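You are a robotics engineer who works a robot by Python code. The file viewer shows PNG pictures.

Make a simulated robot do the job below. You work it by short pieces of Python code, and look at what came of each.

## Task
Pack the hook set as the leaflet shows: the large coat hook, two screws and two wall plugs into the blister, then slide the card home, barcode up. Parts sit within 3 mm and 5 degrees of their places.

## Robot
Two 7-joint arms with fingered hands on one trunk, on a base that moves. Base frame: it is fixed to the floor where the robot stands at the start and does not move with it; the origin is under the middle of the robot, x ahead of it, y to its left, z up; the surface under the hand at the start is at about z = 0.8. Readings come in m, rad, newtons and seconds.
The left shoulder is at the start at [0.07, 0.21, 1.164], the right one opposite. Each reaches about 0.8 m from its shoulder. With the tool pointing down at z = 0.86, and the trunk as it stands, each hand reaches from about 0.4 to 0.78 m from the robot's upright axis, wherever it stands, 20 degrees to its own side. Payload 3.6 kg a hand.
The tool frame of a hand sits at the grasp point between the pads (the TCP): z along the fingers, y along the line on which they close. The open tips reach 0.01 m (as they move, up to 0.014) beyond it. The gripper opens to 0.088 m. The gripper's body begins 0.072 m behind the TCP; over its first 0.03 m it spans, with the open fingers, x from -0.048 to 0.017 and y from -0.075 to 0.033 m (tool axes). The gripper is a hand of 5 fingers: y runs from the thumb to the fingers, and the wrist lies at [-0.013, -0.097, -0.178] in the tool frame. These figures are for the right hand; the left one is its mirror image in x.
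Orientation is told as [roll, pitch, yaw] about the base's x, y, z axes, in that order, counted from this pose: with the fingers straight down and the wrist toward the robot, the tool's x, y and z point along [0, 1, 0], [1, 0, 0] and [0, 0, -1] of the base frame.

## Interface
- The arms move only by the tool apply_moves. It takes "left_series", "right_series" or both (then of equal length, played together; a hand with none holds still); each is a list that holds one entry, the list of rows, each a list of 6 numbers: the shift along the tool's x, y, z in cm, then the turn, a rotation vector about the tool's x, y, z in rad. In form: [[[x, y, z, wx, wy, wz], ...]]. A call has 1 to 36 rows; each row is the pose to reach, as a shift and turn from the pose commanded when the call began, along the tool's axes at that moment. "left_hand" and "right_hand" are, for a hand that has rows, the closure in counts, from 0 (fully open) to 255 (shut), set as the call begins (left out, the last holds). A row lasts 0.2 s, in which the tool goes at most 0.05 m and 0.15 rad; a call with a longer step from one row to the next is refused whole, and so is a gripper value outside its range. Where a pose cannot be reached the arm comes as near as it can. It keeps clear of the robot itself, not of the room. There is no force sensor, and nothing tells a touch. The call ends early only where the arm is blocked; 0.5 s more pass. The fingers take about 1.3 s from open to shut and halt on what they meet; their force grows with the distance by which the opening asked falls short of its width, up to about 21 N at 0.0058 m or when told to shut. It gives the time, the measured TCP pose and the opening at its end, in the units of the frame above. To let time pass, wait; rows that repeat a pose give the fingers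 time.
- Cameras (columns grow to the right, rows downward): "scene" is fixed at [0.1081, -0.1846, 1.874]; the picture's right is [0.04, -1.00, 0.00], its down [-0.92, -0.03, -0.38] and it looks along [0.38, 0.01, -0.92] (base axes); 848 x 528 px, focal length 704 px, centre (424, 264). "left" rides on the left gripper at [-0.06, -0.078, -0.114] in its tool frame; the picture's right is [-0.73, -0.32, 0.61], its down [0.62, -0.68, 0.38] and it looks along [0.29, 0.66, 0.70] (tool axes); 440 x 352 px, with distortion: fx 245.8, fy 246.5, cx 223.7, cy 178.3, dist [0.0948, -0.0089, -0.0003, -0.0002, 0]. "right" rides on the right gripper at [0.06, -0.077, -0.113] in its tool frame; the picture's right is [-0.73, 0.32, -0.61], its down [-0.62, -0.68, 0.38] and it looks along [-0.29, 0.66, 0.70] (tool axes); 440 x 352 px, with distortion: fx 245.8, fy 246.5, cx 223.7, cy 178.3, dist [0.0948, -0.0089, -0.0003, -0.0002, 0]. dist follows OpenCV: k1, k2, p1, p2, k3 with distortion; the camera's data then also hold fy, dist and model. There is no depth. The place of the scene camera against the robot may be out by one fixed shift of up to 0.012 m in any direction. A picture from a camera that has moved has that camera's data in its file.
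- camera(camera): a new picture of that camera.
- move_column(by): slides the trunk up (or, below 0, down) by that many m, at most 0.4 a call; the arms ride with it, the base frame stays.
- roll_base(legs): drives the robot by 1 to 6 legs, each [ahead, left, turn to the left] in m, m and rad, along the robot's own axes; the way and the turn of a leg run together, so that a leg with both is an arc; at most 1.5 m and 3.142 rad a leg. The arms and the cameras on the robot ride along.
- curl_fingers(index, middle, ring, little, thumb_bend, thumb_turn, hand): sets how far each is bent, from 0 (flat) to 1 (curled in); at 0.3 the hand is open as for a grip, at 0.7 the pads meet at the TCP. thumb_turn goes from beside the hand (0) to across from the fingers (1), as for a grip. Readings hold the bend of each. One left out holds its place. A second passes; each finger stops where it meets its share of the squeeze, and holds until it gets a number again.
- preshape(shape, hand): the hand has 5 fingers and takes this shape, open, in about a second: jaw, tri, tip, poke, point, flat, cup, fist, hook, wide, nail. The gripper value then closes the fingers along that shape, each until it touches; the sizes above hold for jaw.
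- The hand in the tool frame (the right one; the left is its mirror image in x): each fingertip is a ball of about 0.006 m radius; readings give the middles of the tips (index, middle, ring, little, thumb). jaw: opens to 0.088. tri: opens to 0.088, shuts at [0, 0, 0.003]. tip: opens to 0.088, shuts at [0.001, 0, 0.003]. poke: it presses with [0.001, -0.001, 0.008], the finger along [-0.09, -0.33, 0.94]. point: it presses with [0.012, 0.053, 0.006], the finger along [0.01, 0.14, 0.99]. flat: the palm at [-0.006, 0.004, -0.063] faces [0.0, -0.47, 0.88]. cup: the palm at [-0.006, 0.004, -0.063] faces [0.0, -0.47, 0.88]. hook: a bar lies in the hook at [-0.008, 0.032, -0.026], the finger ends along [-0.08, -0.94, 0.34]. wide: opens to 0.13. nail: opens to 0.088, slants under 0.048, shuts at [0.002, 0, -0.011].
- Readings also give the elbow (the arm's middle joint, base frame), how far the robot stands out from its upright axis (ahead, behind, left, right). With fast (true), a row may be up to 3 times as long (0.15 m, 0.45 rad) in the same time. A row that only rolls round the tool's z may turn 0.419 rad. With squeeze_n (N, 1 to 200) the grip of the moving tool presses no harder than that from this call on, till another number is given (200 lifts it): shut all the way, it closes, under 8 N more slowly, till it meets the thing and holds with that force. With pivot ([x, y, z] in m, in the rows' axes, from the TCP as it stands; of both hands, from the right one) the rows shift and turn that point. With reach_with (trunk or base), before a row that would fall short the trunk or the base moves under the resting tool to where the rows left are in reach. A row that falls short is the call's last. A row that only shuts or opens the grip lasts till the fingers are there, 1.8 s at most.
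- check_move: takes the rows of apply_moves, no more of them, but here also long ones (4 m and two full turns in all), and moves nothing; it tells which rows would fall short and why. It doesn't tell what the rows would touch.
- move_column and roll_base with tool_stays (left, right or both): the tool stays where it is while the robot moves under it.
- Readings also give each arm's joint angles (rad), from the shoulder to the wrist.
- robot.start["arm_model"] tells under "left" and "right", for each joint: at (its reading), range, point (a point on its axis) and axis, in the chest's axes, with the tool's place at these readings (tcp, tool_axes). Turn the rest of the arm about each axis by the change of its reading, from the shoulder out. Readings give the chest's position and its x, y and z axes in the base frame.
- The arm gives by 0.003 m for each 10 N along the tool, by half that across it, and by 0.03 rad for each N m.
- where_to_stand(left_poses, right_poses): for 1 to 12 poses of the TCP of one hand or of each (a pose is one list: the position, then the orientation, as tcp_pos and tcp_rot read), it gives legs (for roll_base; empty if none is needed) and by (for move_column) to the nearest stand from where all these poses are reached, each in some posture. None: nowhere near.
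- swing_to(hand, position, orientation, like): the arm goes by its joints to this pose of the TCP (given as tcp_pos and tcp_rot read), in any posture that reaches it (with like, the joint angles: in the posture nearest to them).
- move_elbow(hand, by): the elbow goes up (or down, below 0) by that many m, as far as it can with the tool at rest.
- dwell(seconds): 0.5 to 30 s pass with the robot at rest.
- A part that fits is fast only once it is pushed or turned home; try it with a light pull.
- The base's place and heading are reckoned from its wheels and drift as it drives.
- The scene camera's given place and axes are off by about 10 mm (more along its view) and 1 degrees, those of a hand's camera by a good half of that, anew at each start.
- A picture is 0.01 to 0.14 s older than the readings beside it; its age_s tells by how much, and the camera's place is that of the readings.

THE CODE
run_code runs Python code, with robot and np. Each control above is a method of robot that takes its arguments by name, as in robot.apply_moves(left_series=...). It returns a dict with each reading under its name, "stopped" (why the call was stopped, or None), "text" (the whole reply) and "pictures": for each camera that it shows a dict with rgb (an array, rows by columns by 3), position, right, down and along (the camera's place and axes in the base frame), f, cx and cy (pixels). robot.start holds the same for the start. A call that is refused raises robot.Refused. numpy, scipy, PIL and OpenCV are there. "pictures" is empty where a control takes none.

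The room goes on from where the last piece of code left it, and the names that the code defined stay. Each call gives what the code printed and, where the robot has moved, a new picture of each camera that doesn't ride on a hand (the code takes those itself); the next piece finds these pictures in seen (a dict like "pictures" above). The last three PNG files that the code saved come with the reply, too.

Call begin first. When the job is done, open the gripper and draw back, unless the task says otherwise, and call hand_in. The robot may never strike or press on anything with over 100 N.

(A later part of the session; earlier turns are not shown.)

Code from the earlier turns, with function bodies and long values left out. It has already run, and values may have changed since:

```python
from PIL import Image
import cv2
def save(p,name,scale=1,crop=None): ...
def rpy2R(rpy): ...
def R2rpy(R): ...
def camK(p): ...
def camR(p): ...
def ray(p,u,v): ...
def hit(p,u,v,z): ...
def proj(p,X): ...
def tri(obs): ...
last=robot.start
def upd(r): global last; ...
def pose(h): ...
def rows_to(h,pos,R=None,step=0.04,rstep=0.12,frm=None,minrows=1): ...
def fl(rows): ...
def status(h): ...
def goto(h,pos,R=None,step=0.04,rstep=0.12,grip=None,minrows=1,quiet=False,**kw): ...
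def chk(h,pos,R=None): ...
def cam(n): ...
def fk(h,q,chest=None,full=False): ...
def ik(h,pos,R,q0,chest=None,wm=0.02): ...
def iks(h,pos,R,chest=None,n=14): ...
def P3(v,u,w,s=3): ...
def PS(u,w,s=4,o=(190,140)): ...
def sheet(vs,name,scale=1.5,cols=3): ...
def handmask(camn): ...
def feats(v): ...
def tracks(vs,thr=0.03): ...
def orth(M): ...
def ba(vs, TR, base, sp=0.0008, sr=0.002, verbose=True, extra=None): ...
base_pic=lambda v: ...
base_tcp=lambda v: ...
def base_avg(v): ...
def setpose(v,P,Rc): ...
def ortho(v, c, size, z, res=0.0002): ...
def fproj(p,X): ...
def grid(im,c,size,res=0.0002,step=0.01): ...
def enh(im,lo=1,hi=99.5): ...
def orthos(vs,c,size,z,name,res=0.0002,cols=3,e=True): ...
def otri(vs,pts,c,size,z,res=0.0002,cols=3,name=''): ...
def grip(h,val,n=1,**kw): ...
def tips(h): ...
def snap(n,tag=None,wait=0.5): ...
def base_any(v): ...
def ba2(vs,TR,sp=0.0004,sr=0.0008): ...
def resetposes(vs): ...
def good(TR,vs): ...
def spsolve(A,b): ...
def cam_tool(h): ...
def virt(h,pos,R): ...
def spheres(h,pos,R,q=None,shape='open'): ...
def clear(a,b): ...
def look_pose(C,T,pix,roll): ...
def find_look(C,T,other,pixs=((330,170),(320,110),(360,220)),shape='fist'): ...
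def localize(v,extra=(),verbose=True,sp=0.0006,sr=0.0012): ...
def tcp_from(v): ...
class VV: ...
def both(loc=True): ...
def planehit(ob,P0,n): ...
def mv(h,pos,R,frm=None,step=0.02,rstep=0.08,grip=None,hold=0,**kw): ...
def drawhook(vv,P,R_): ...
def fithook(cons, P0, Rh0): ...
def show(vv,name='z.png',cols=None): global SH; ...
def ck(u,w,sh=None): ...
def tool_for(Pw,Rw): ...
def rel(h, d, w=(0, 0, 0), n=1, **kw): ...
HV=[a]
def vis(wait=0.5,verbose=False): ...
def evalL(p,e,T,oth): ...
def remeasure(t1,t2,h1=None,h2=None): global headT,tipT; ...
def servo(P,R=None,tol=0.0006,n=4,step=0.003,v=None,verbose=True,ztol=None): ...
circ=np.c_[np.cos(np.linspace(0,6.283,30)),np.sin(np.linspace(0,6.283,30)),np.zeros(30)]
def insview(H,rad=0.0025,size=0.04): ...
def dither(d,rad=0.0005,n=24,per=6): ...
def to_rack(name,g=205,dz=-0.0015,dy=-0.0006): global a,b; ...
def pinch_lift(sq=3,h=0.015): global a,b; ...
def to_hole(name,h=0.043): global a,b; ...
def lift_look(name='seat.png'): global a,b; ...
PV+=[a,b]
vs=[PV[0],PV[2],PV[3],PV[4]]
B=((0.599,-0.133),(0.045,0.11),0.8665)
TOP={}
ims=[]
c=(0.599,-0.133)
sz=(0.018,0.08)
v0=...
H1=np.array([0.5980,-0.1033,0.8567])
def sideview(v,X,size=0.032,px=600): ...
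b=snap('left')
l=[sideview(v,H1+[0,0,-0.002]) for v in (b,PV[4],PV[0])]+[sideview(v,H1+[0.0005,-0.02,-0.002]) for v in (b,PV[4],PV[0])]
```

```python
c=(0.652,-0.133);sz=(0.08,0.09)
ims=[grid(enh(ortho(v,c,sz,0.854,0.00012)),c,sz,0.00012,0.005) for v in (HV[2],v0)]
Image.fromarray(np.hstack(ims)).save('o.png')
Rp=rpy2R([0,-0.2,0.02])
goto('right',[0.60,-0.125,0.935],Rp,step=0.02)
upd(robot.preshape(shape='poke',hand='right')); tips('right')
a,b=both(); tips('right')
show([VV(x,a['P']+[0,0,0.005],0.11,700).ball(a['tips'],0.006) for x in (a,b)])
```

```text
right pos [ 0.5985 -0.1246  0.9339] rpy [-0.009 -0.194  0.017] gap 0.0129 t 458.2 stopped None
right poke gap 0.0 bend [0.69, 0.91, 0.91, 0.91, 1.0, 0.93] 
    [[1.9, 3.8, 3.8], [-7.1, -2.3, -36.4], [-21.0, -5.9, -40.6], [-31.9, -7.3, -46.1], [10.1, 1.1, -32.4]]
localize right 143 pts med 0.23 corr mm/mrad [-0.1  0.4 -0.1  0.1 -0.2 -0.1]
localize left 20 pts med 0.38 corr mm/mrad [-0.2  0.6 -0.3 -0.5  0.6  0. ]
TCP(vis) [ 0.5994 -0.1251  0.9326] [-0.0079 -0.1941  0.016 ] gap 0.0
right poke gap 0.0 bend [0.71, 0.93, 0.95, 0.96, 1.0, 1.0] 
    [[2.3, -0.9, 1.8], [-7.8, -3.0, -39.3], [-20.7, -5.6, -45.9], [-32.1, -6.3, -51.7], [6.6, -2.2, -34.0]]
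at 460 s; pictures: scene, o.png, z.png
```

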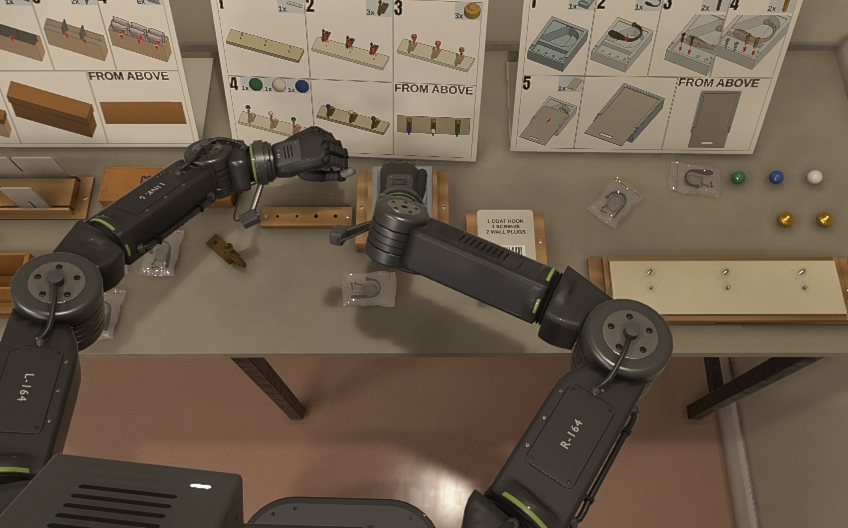

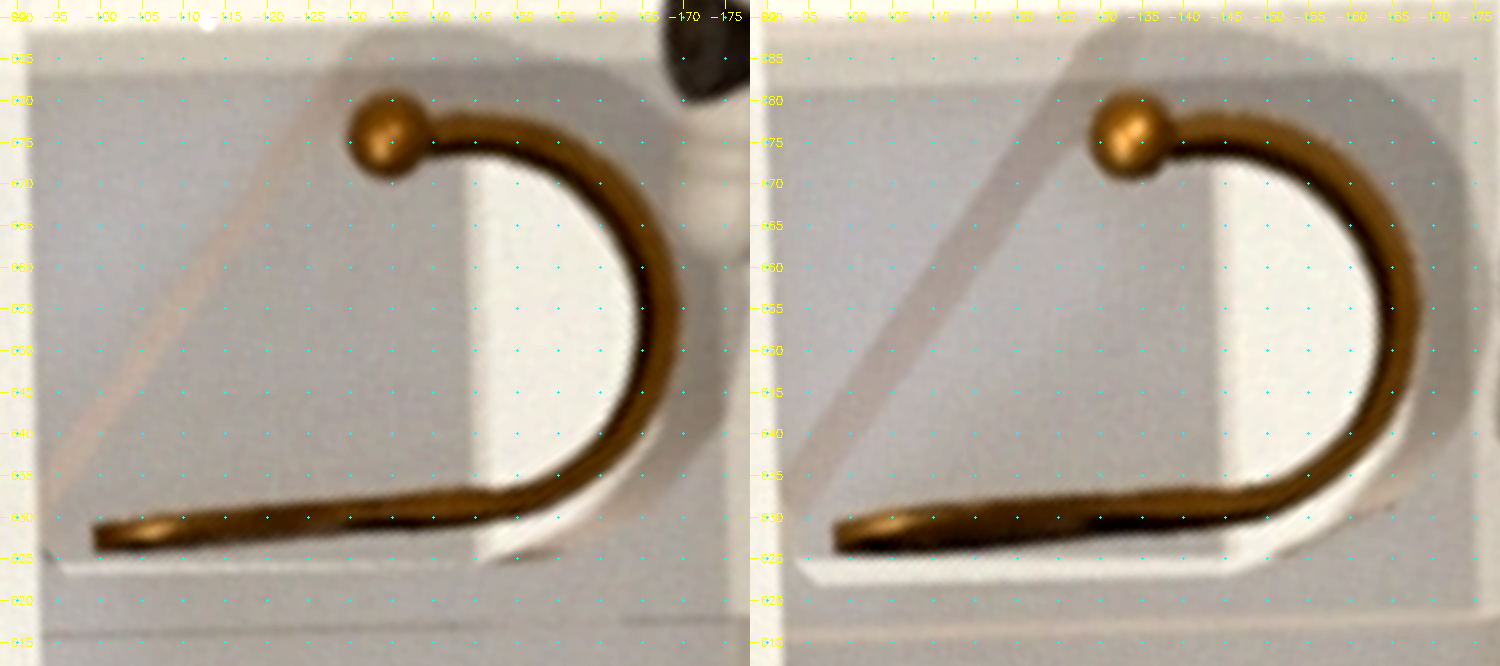

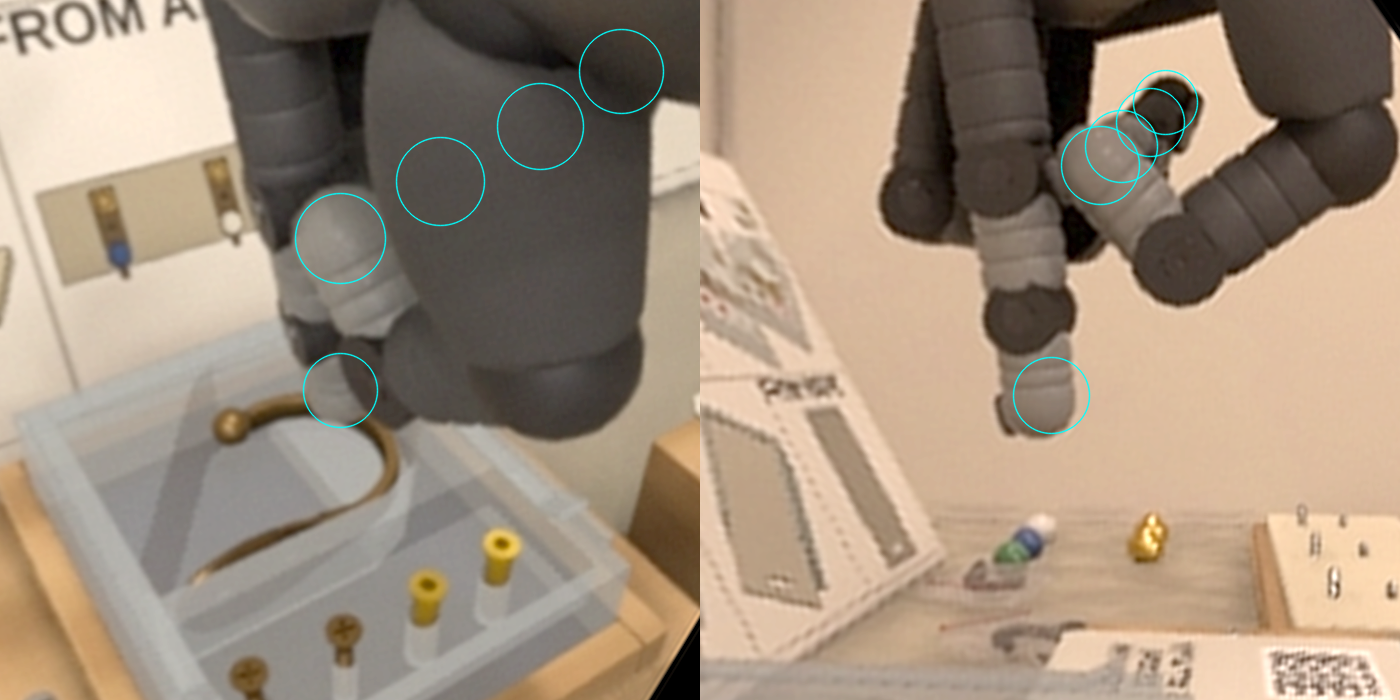

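```python
servo([0.6455,-0.153,0.895],Rp,tol=0.001,n=2,step=0.01)
a,b=both(); tips('right')
show([VV(x,a['P']+[0,0,-0.002],0.04,700).ball(a['tips'][0],0.0057) for x in (a,b)])
```

```text
cmd [ 45.6 -27.4 -37.1] err [-1.68 -0.16  2.28]
  cmd [ 1.2  0.1 -1.8] err [0.23 1.65 0.57]
localize right 133 pts med 0.22 corr mm/mrad [-0.3 -0.1 -0.1  0.8  0.3 -0.7]
localize left 13 pts med 0.45 corr mm/mrad [-0.2  0.4 -0.3 -0.3  0.6  0.3]
TCP(vis) [ 0.6457 -0.1515  0.8956] [-0.0078 -0.1916  0.0158] gap 0.0
right poke gap 0.0 bend [0.71, 0.93, 0.95, 0.96, 1.0, 1.0] 
    [[2.7, 1.7, 2.8], [-7.8, -3.0, -39.3], [-20.7, -5.6, -45.9], [-32.1, -6.3, -51.7], [4.4, -2.0, -33.8]]
at 465 s; pictures: scene, z.png
```

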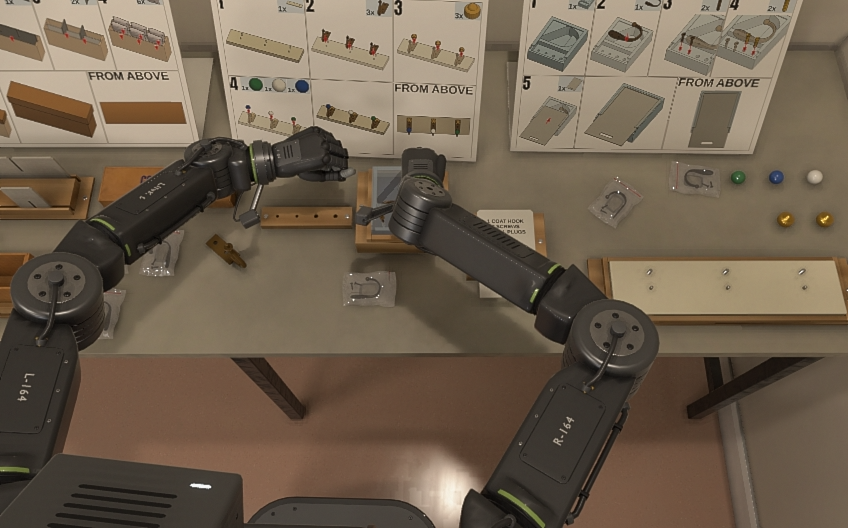

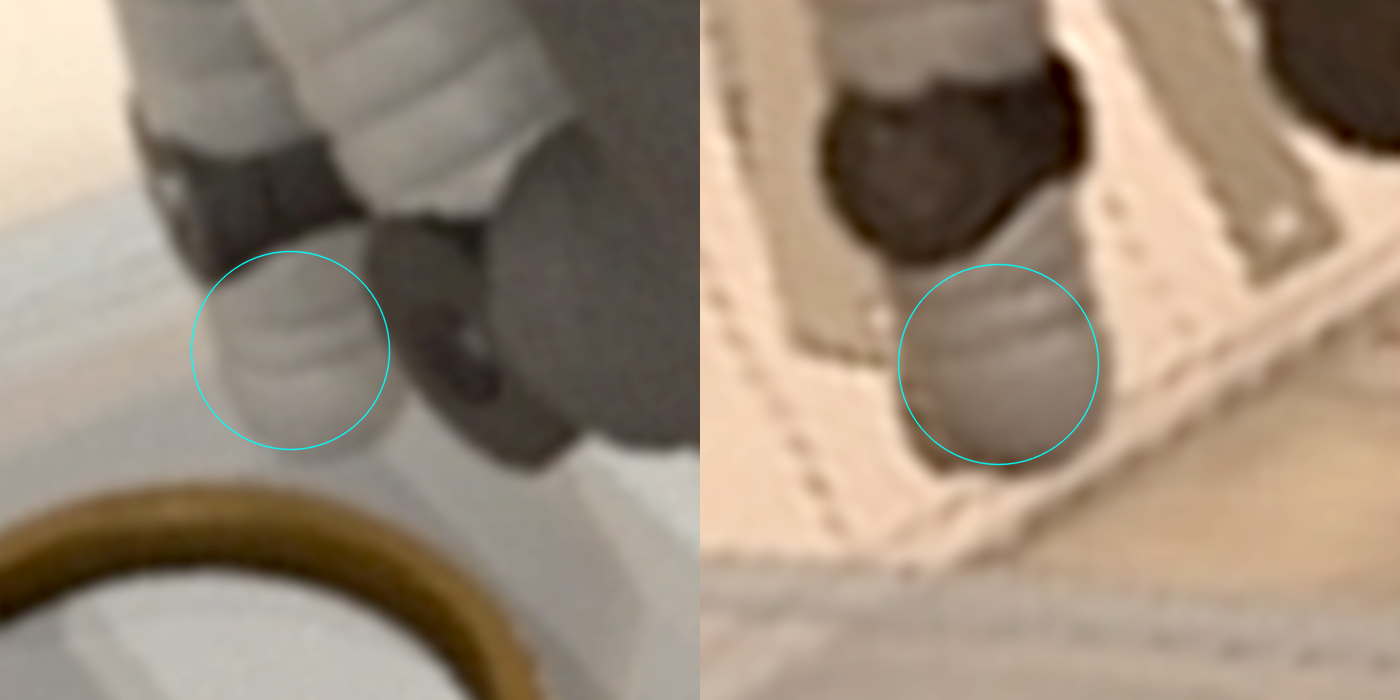

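```python
fw,r=tri([ck(308,362),ck(1013,376)]); fT=a['Rt'].T@(fw-a['P']); print(fw,r,fT*1000)
a=servo(np.array([0.6455,-0.1510,0.872])-a['Rt']@fT,None,tol=0.001,n=1,step=0.005,v=a)
a=servo(np.array([0.6450,-0.1515,0.8600])-a['Rt']@fT,None,tol=0.0008,n=2,step=0.002,v=a)
def hookview(vs_):
    c=(0.652,-0.133);sz=(0.08,0.09)
    ims=[grid(enh(ortho(v,c,sz,0.854,0.00012)),c,sz,0.00012,0.005) for v in vs_]
    Image.fromarray(np.hstack(ims)).save('o.png')
a,b=both(); print(a['P']+a['Rt']@fT); aprev=a
hookview([a]); show([VV(x,[0.64,-0.15,0.865],0.07,700).ball(a['P']+a['Rt']@fT,0.0057) for x in (a,b)])
```

```text
[ 0.6473 -0.1496  0.8923] [array([-0.,  0.]), array([-0.,  0.])] [1.8737 0.9515 3.5033]
  cmd [ -1.3  -0.9 -19.8] err [-0.21  0.87 -0.57]
  cmd [ -0.2  -0.9 -10.9] err [1.9  0.95 0.7 ]
  cmd [-1.4 -0.6 -0.4] err [-0.1   0.27  0.97]
localize right 145 pts med 0.25 corr mm/mrad [-0.7 -0.2  0.1  0.1  0.1 -0.3]
localize left 15 pts med 0.40 corr mm/mrad [-0.2  0.3 -0.4  0.   0.6  0.1]
TCP(vis) [ 0.6433 -0.1531  0.8643] [-0.0076 -0.1917  0.0161] gap 0.0
[ 0.6449 -0.1513  0.861 ]
at 470 s; pictures: scene, o.png, z.png
```

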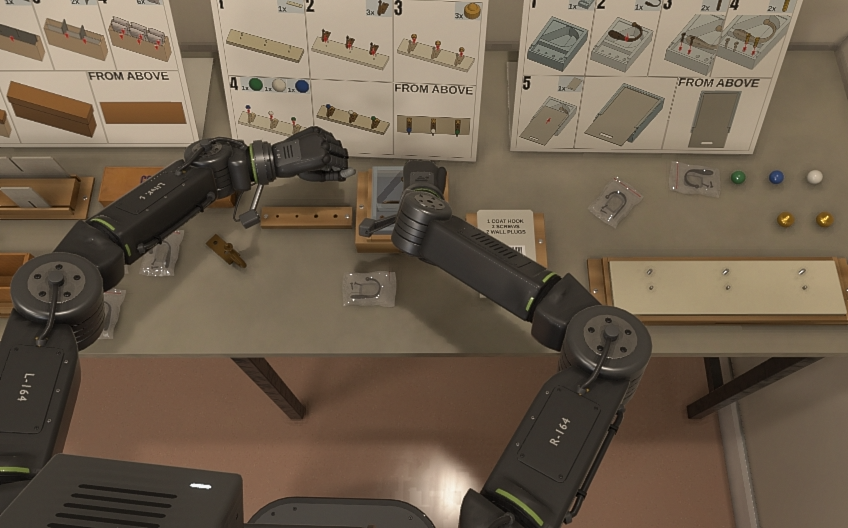

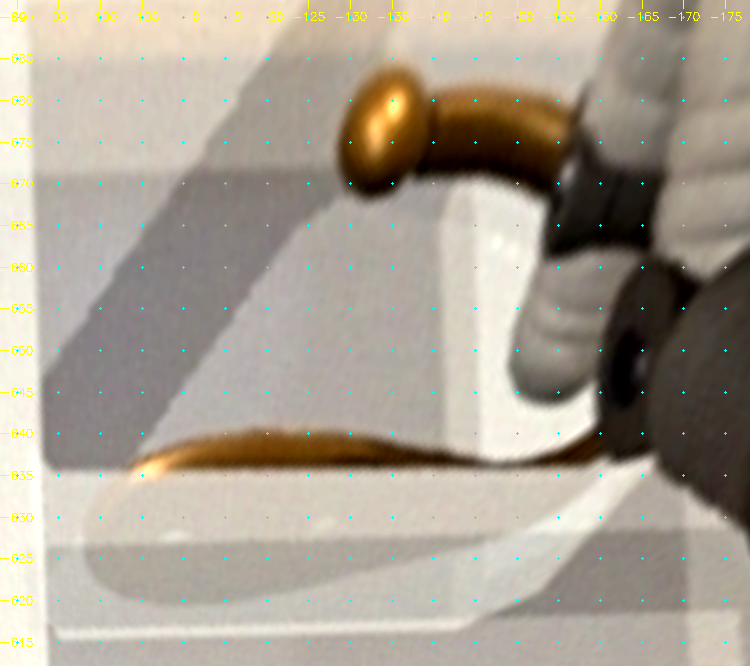

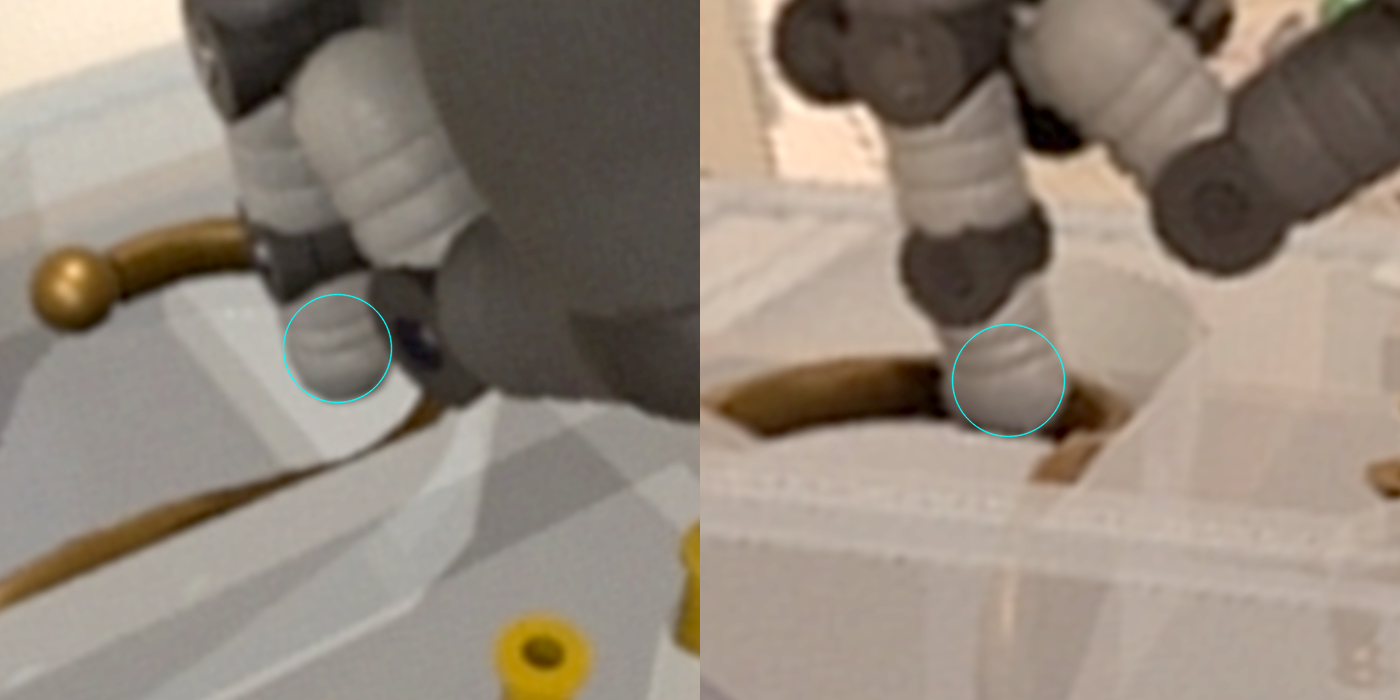

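```python
def track(ref,v,X,half=0.007,search=0.005,res=0.0001):
    t=ortho(ref,X[:2],(2*half,2*half),X[2],res); s=ortho(v,X[:2],(2*(half+search),)*2,X[2],res)
    def f(im): im=im.astype(np.float32); return (im[...,0]-im[...,2])/(im.sum(2)+30)*3-im.mean(2)/255*0.5
    m=cv2.matchTemplate(f(s).astype(np.float32),f(t).astype(np.float32),cv2.TM_CCOEFF_NORMED); _,mx,_,loc=cv2.minMaxLoc(m)
    c0=(np.array(m.shape)-1)/2; return np.array([-(loc[1]-c0[0]),-(loc[0]-c0[1])])*res*1000,mx
BALL=np.array([0.676,-0.1337,0.854])
rel('right',[-0.001,-0.001,-0.0012],n=3)
for k in range(8):
    v=vis(); d,mx=track(aprev,v,BALL); print(k,(v['P']+v['Rt']@fT).round(4),'ball moved',d.round(2),round(mx,2))
    if np.linalg.norm(d)>1.9: break
    rel('right',[-0.0007,-0.00035,0],n=3)
hookview([aprev,v])
```

```text
0 [ 0.6436 -0.1532  0.8589] ball moved [-0.1 -0. ] 0.99
1 [ 0.6435 -0.1531  0.859 ] ball moved [-0.1 -0. ] 0.99
2 [ 0.6423 -0.1525  0.8593] ball moved [-0.2 -0.2] 0.99
3 [ 0.641  -0.1535  0.8598] ball moved [-0.9 -1.6] 0.99
4 [ 0.641  -0.1538  0.8592] ball moved [-1.3 -2.5] 0.99
at 477 s; pictures: scene, o.png
```

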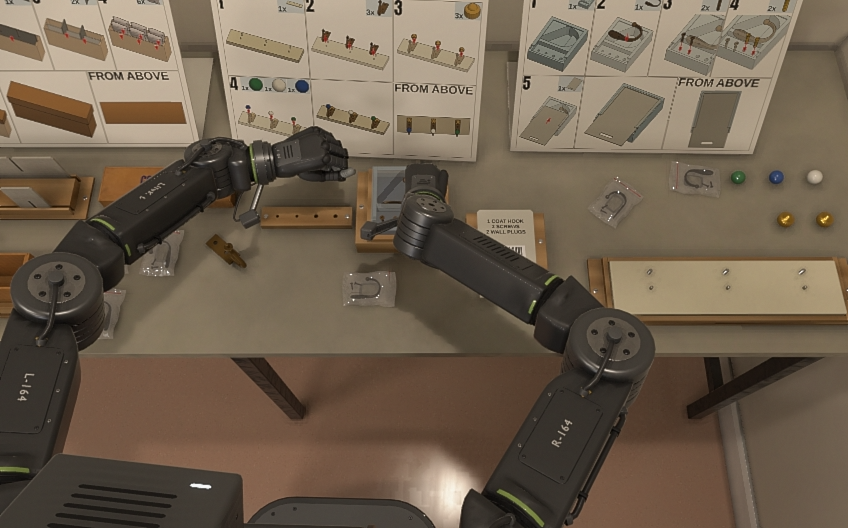

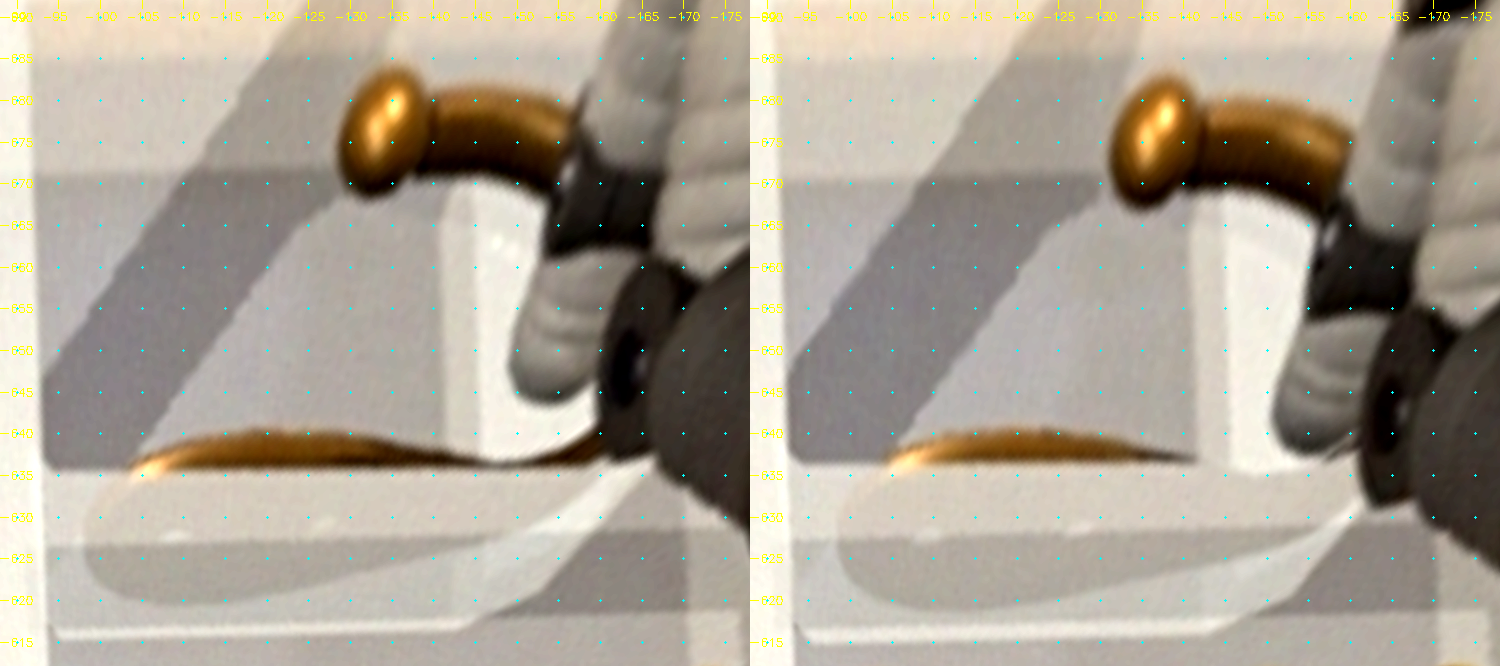

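```python
rel('right',[0.003,0.002,0],n=4); rel('right',[0,0,0.045],n=8)
def overhead():
    goto('right',[0.635,-0.175,0.92],rpy2R([0,0.38,0.0]),step=0.02,quiet=True); v=snap('right'); localize(v)
    c=(0.635,-0.133);sz=(0.11,0.10)
    im=grid(enh(ortho(v,c,sz,0.854,0.00013)),c,sz,0.00013,0.005)
    c=(0.635,-0.133)
    im2=grid(enh(ortho(v,c,sz,0.8664,0.00013)),c,sz,0.00013,0.005)
    Image.fromarray(np.hstack([im,im2])).save('o.png'); return v
v1=overhead()
```

```text
localize right 97 pts med 0.33 corr mm/mrad [-0.7  0.4 -0.5  0.6  0.5 -0. ]
at 482 s; pictures: scene, o.png
```

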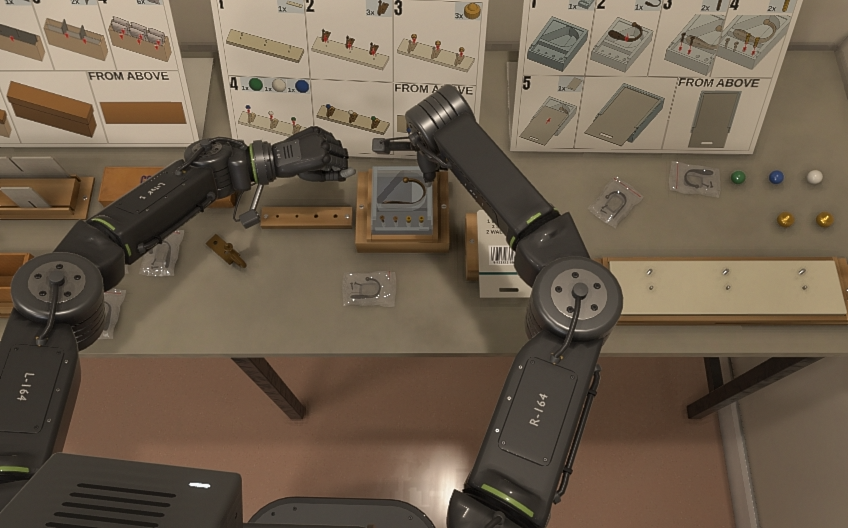

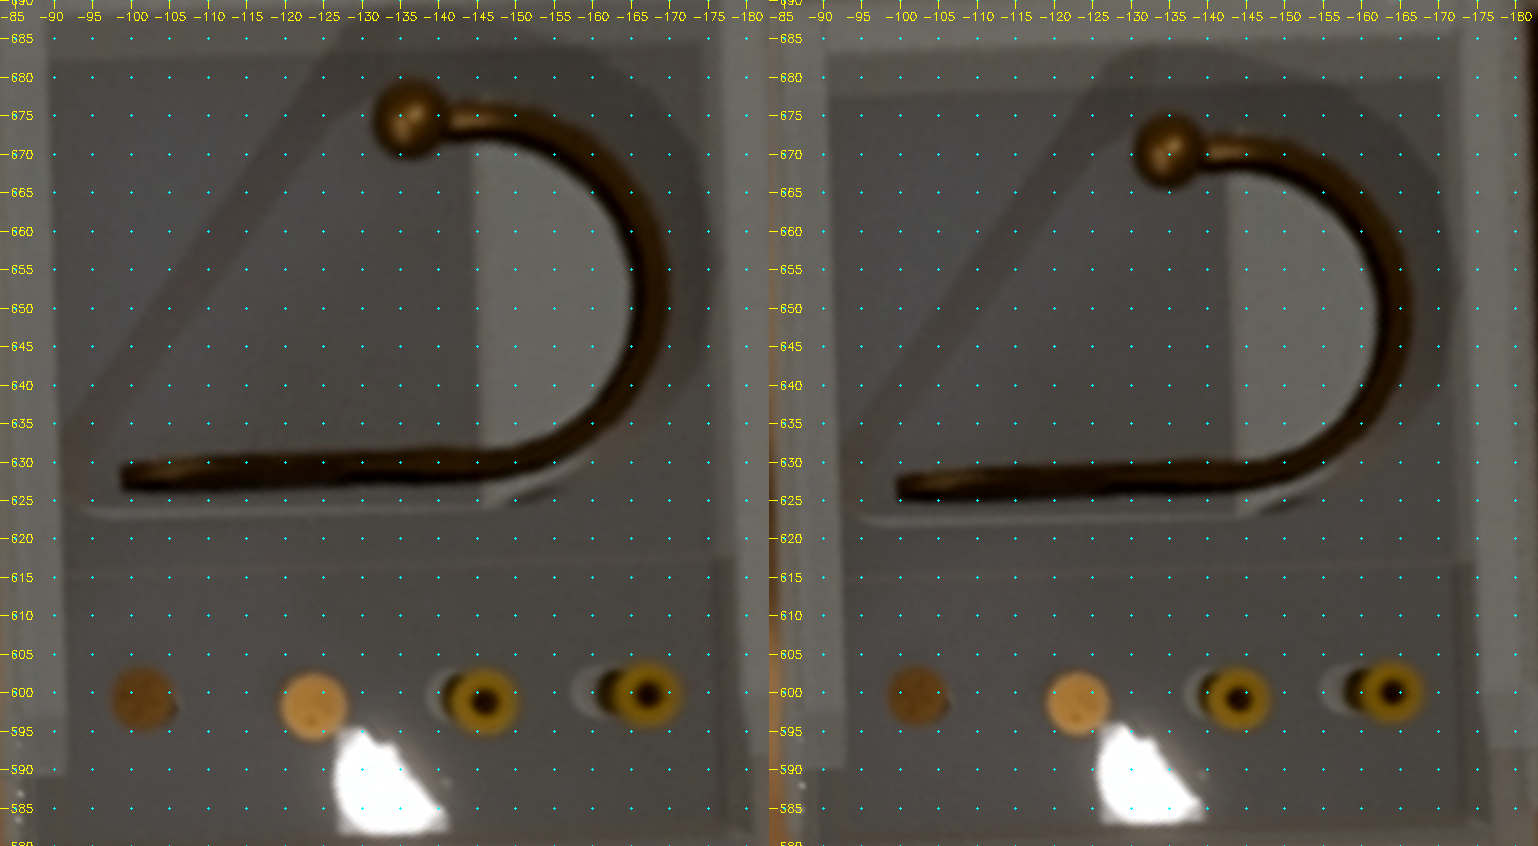

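```python
Rp2=rpy2R([0,-0.12,0.02])
goto('right',[0.609,-0.105,0.91],Rp2,step=0.015)
a=servo(np.array([0.6098,-0.1012,0.885])-Rp2@fT,Rp2,tol=0.0008,n=2,step=0.006)
a=servo(np.array([0.6098,-0.1012,0.876])-a['Rt']@fT,None,tol=0.0005,n=3,step=0.002,v=a)
a,b=both(); fw=a['P']+a['Rt']@fT; print(fw); aprev=a
show([VV(x,[0.604,-0.102,0.87],0.05,700).ball(fw,0.0057).line(H1+[0,0,0.0097]+0.0039*circ,(255,0,0)) for x in (a,b)])
```

```text
right pos [ 0.6091 -0.1038  0.9091] rpy [ 0.003 -0.121  0.011] gap 0.0 t 483.5 stopped None
  cmd [ -0.4   0.5 -20.8] err [ 0.75 -0.15  0.46]
  cmd [-0.5  0.1 -9. ] err [-0.71 -0.13  0.51]
  cmd [ 0.4  0.1 -0.3] err [ 0.18  0.34 -0.13]
localize right 115 pts med 0.21 corr mm/mrad [-0.6  0.4 -0.3  0.7 -0.3 -0.3]
localize left 14 pts med 0.55 corr mm/mrad [-0.1  0.5 -0.3  0.1  0.5  0.1]
TCP(vis) [ 0.6088 -0.1029  0.8791] [ 0.0041 -0.1201  0.0129] gap 0.0
[ 0.6102 -0.101   0.8757]
at 489 s; pictures: scene, z.png
```

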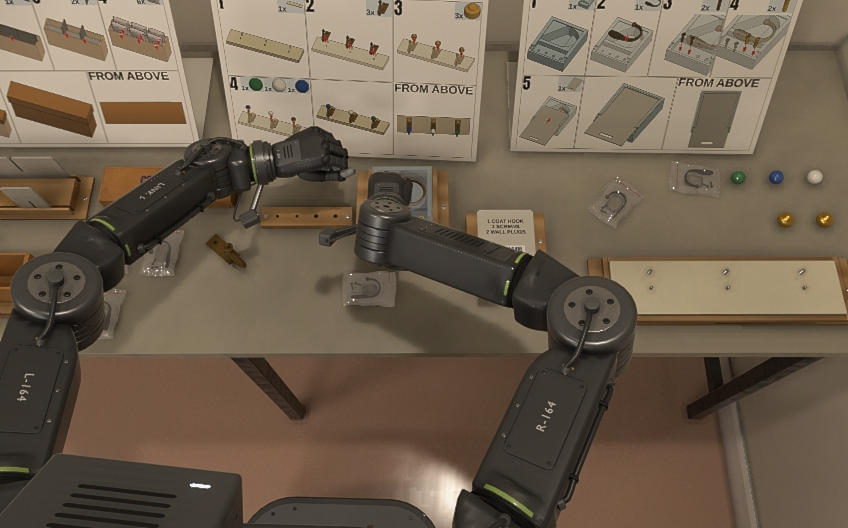

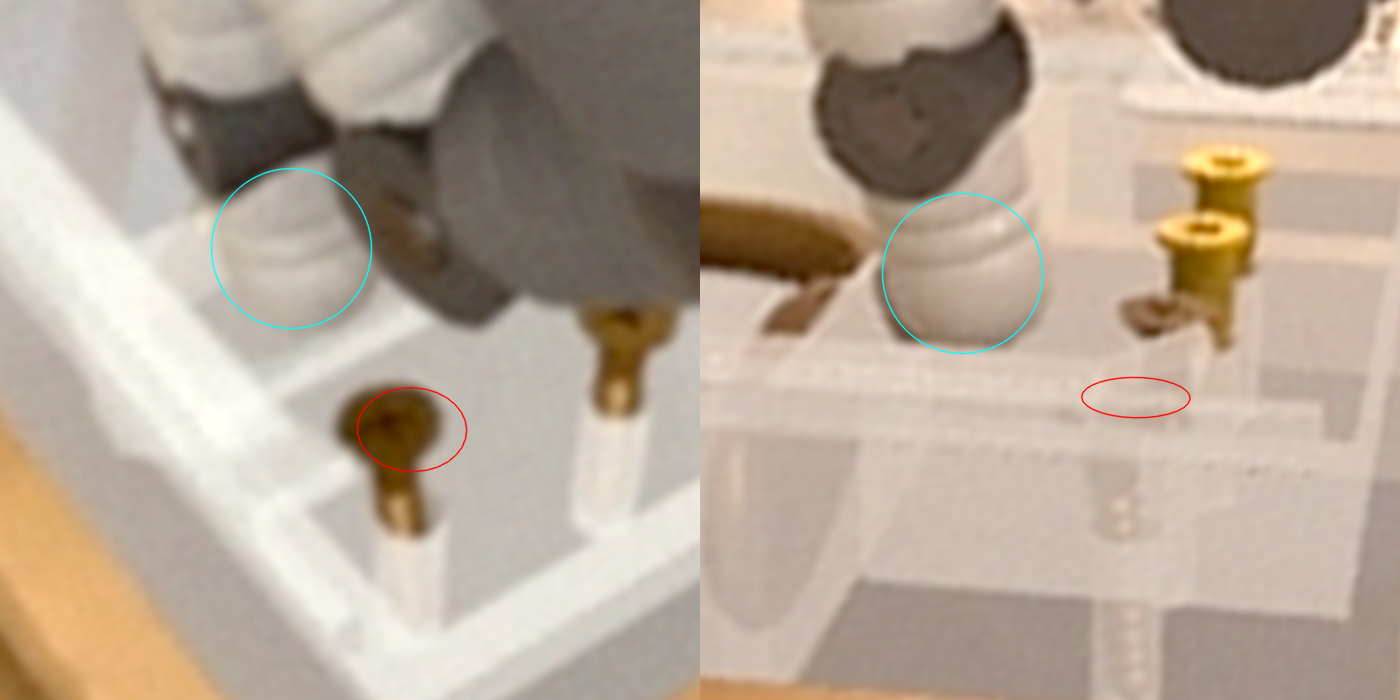

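```python
HD=np.array([0.5993,-0.1021,0.8663])
a=servo(np.array([0.6095,-0.1012,0.8698])-a['Rt']@fT,None,tol=0.0007,n=2,step=0.0012,v=a)
l=[]
for k in range(7):
    v=vis(); d,mx=track(aprev,v,HD+[0,0.0012,0],half=0.0042,search=0.004); fw=v['P']+v['Rt']@fT; print(k,fw.round(4),'head moved',d.round(2),round(mx,2))
    l.append(VV(v,[0.601,-0.102,0.866],0.03,400).line(H1+[0,0,0.0097]+0.0039*circ,(255,0,0)))
    if np.linalg.norm(d)>0.7 or fw[0]<0.6068: break
    rel('right',[-0.0006,0,0],n=3)
show(l,cols=min(4,len(l)))
```

```text
cmd [-0.4 -0.1 -5.4] err [0.82 0.07 1.25]
  cmd [-0.5 -0.  -0.7] err [ 0.95 -0.19  0.42]
0 [ 0.6105 -0.1015  0.8703] head moved [ 0.2 -0. ] 0.99
1 [ 0.6081 -0.1014  0.8696] head moved [-2.4 -1.5] 0.97
at 494 s; pictures: scene, z.png
```

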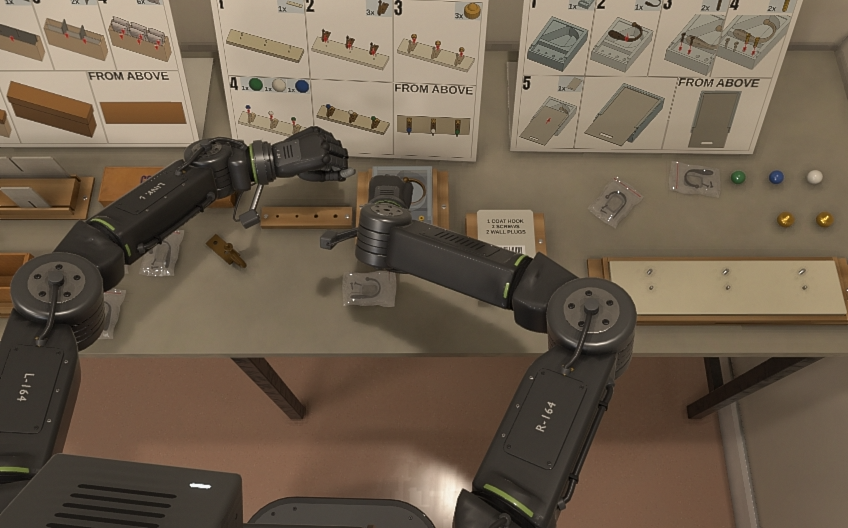

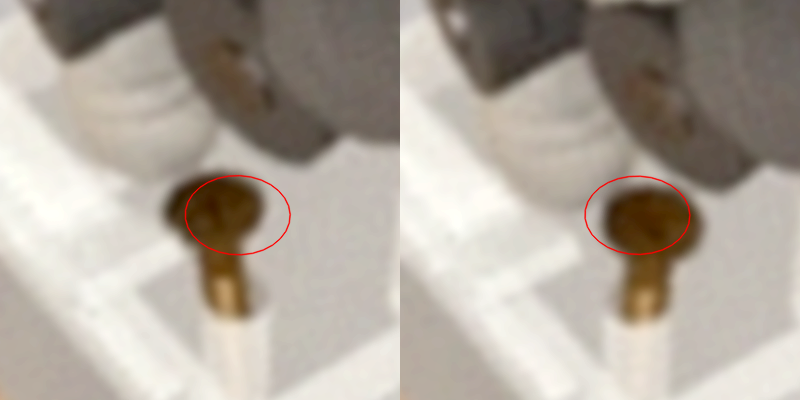

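```python
rel('right',[0.001,0,0.004],n=4); rel('right',[0,-0.005,0.035],n=6)
a,b=both()
goto('right',[0.60,-0.20,0.915],rpy2R([0,-0.55,0.3]),step=0.02); v2=snap('right'); localize(v2)
l=[sideview(v,H1+[0,0,-0.002]) for v in (b,v2,a)]
for x in l: x.dot([H1+[0,0,z] for z in (-0.0152,0,0.0096)],(255,0,0))
show(l,cols=3)
orthos([a,v2],(0.599,-0.133),(0.02,0.08),0.8664,'o.png',res=0.00007,cols=1)
```

```text
localize right 118 pts med 0.14 corr mm/mrad [-0.   0.  -0.2 -0.5  0.  -0.6]
localize left 20 pts med 0.51 corr mm/mrad [-0.3  0.5 -0.3 -0.3  0.6  0.1]
TCP(vis) [ 0.6074 -0.1085  0.9121] [ 0.0032 -0.1188  0.0121] gap 0.0
right pos [ 0.5998 -0.2012  0.9164] rpy [-0.004 -0.547  0.304] gap 0.0 t 499.0 stopped None
localize right 157 pts med 0.30 corr mm/mrad [-0.6 -0.  -0.1 -1.2 -0.1 -0.3]
at 500 s; pictures: scene, z.png, o.png
```

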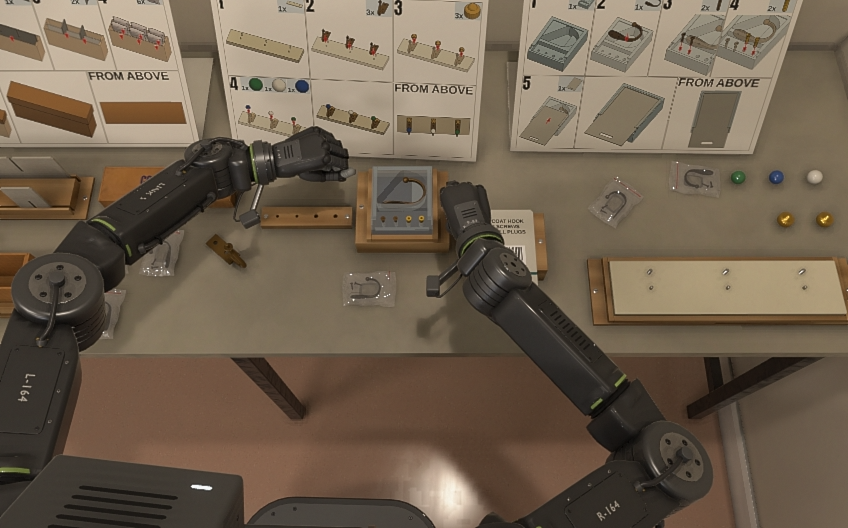

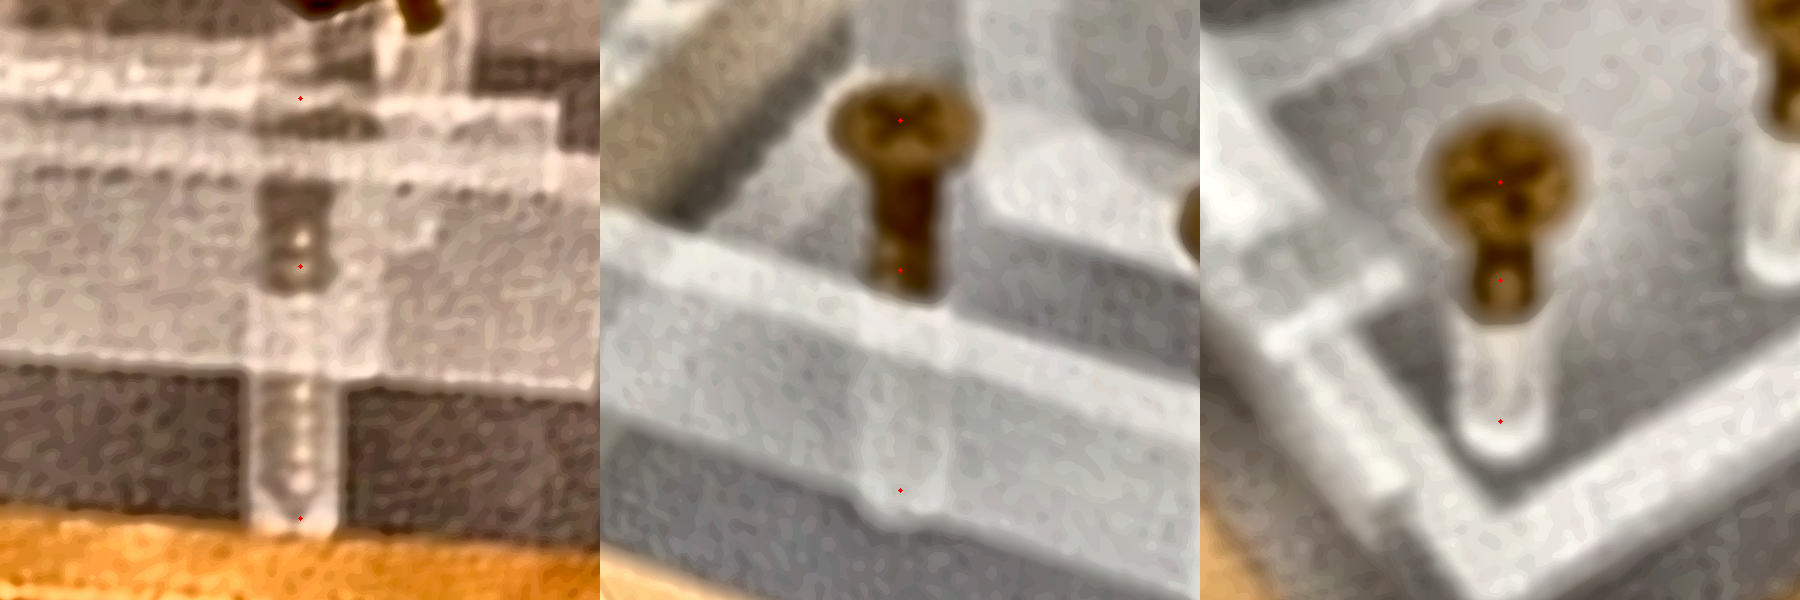

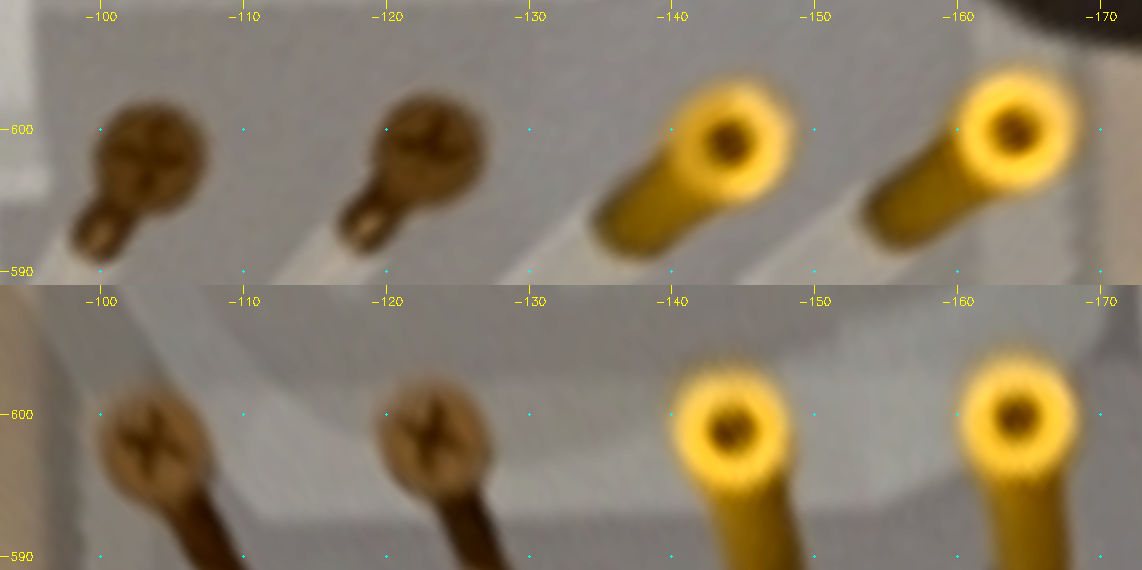

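```python
CV=[]
for p_,e in [([0.56,-0.33,0.93],[0,0,0]),([0.52,-0.36,0.92],[0,0.2,0.3]),([0.50,-0.30,0.91],[0,-0.6,0.0]),([0.46,-0.33,0.89],[0,-0.9,0.3])]:
    goto('right',p_,rpy2R(e),step=0.03); v=snap('right'); localize(v); CV.append(v); print(last['right_joint angles'])
sheet(CV,'sheet.png',2,2)
```

```text
right pos [ 0.5612 -0.3334  0.9277] rpy [ 0.003 -0.001  0.001] gap 0.0 t 501.3 stopped None
localize right 58 pts med 0.33 corr mm/mrad [-0.5  1.1 -0.   0.6  0.2  1.1]
[0.922, 1.134, -0.934, 1.801, -2.185, 1.121, -2.505]
right pos [ 0.5197 -0.3584  0.9197] rpy [0.002 0.193 0.302] gap 0.0 t 502.9 stopped None
localize right 15 pts med 0.67 corr mm/mrad [-0.2  0.6  0.   0.7 -0.   0.4]
[0.944, 1.201, -0.942, 1.726, -1.847, 1.187, -2.983]
right pos [ 0.5014 -0.2965  0.9137] rpy [-0.004 -0.594  0.003] gap 0.0 t 506.5 stopped None
localize right 133 pts med 0.42 corr mm/mrad [-0.1 -0.7 -0.1 -0.9  0.8 -1.2]
[-0.169, 0.445, 0.141, 2.246, -2.862, 0.843, -2.915]
right pos [ 0.4599 -0.331   0.8858] rpy [ 0.002 -0.903  0.301] gap 0.0 t 508.4 stopped None
localize right 46 pts med 0.43 corr mm/mrad [-0.1 -0.4  0.   0.1 -0.2 -0.6]
[-0.579, 0.911, 0.14, 2.009, -2.519, -0.176, -2.929]
at 509 s; pictures: scene, sheet.png
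```

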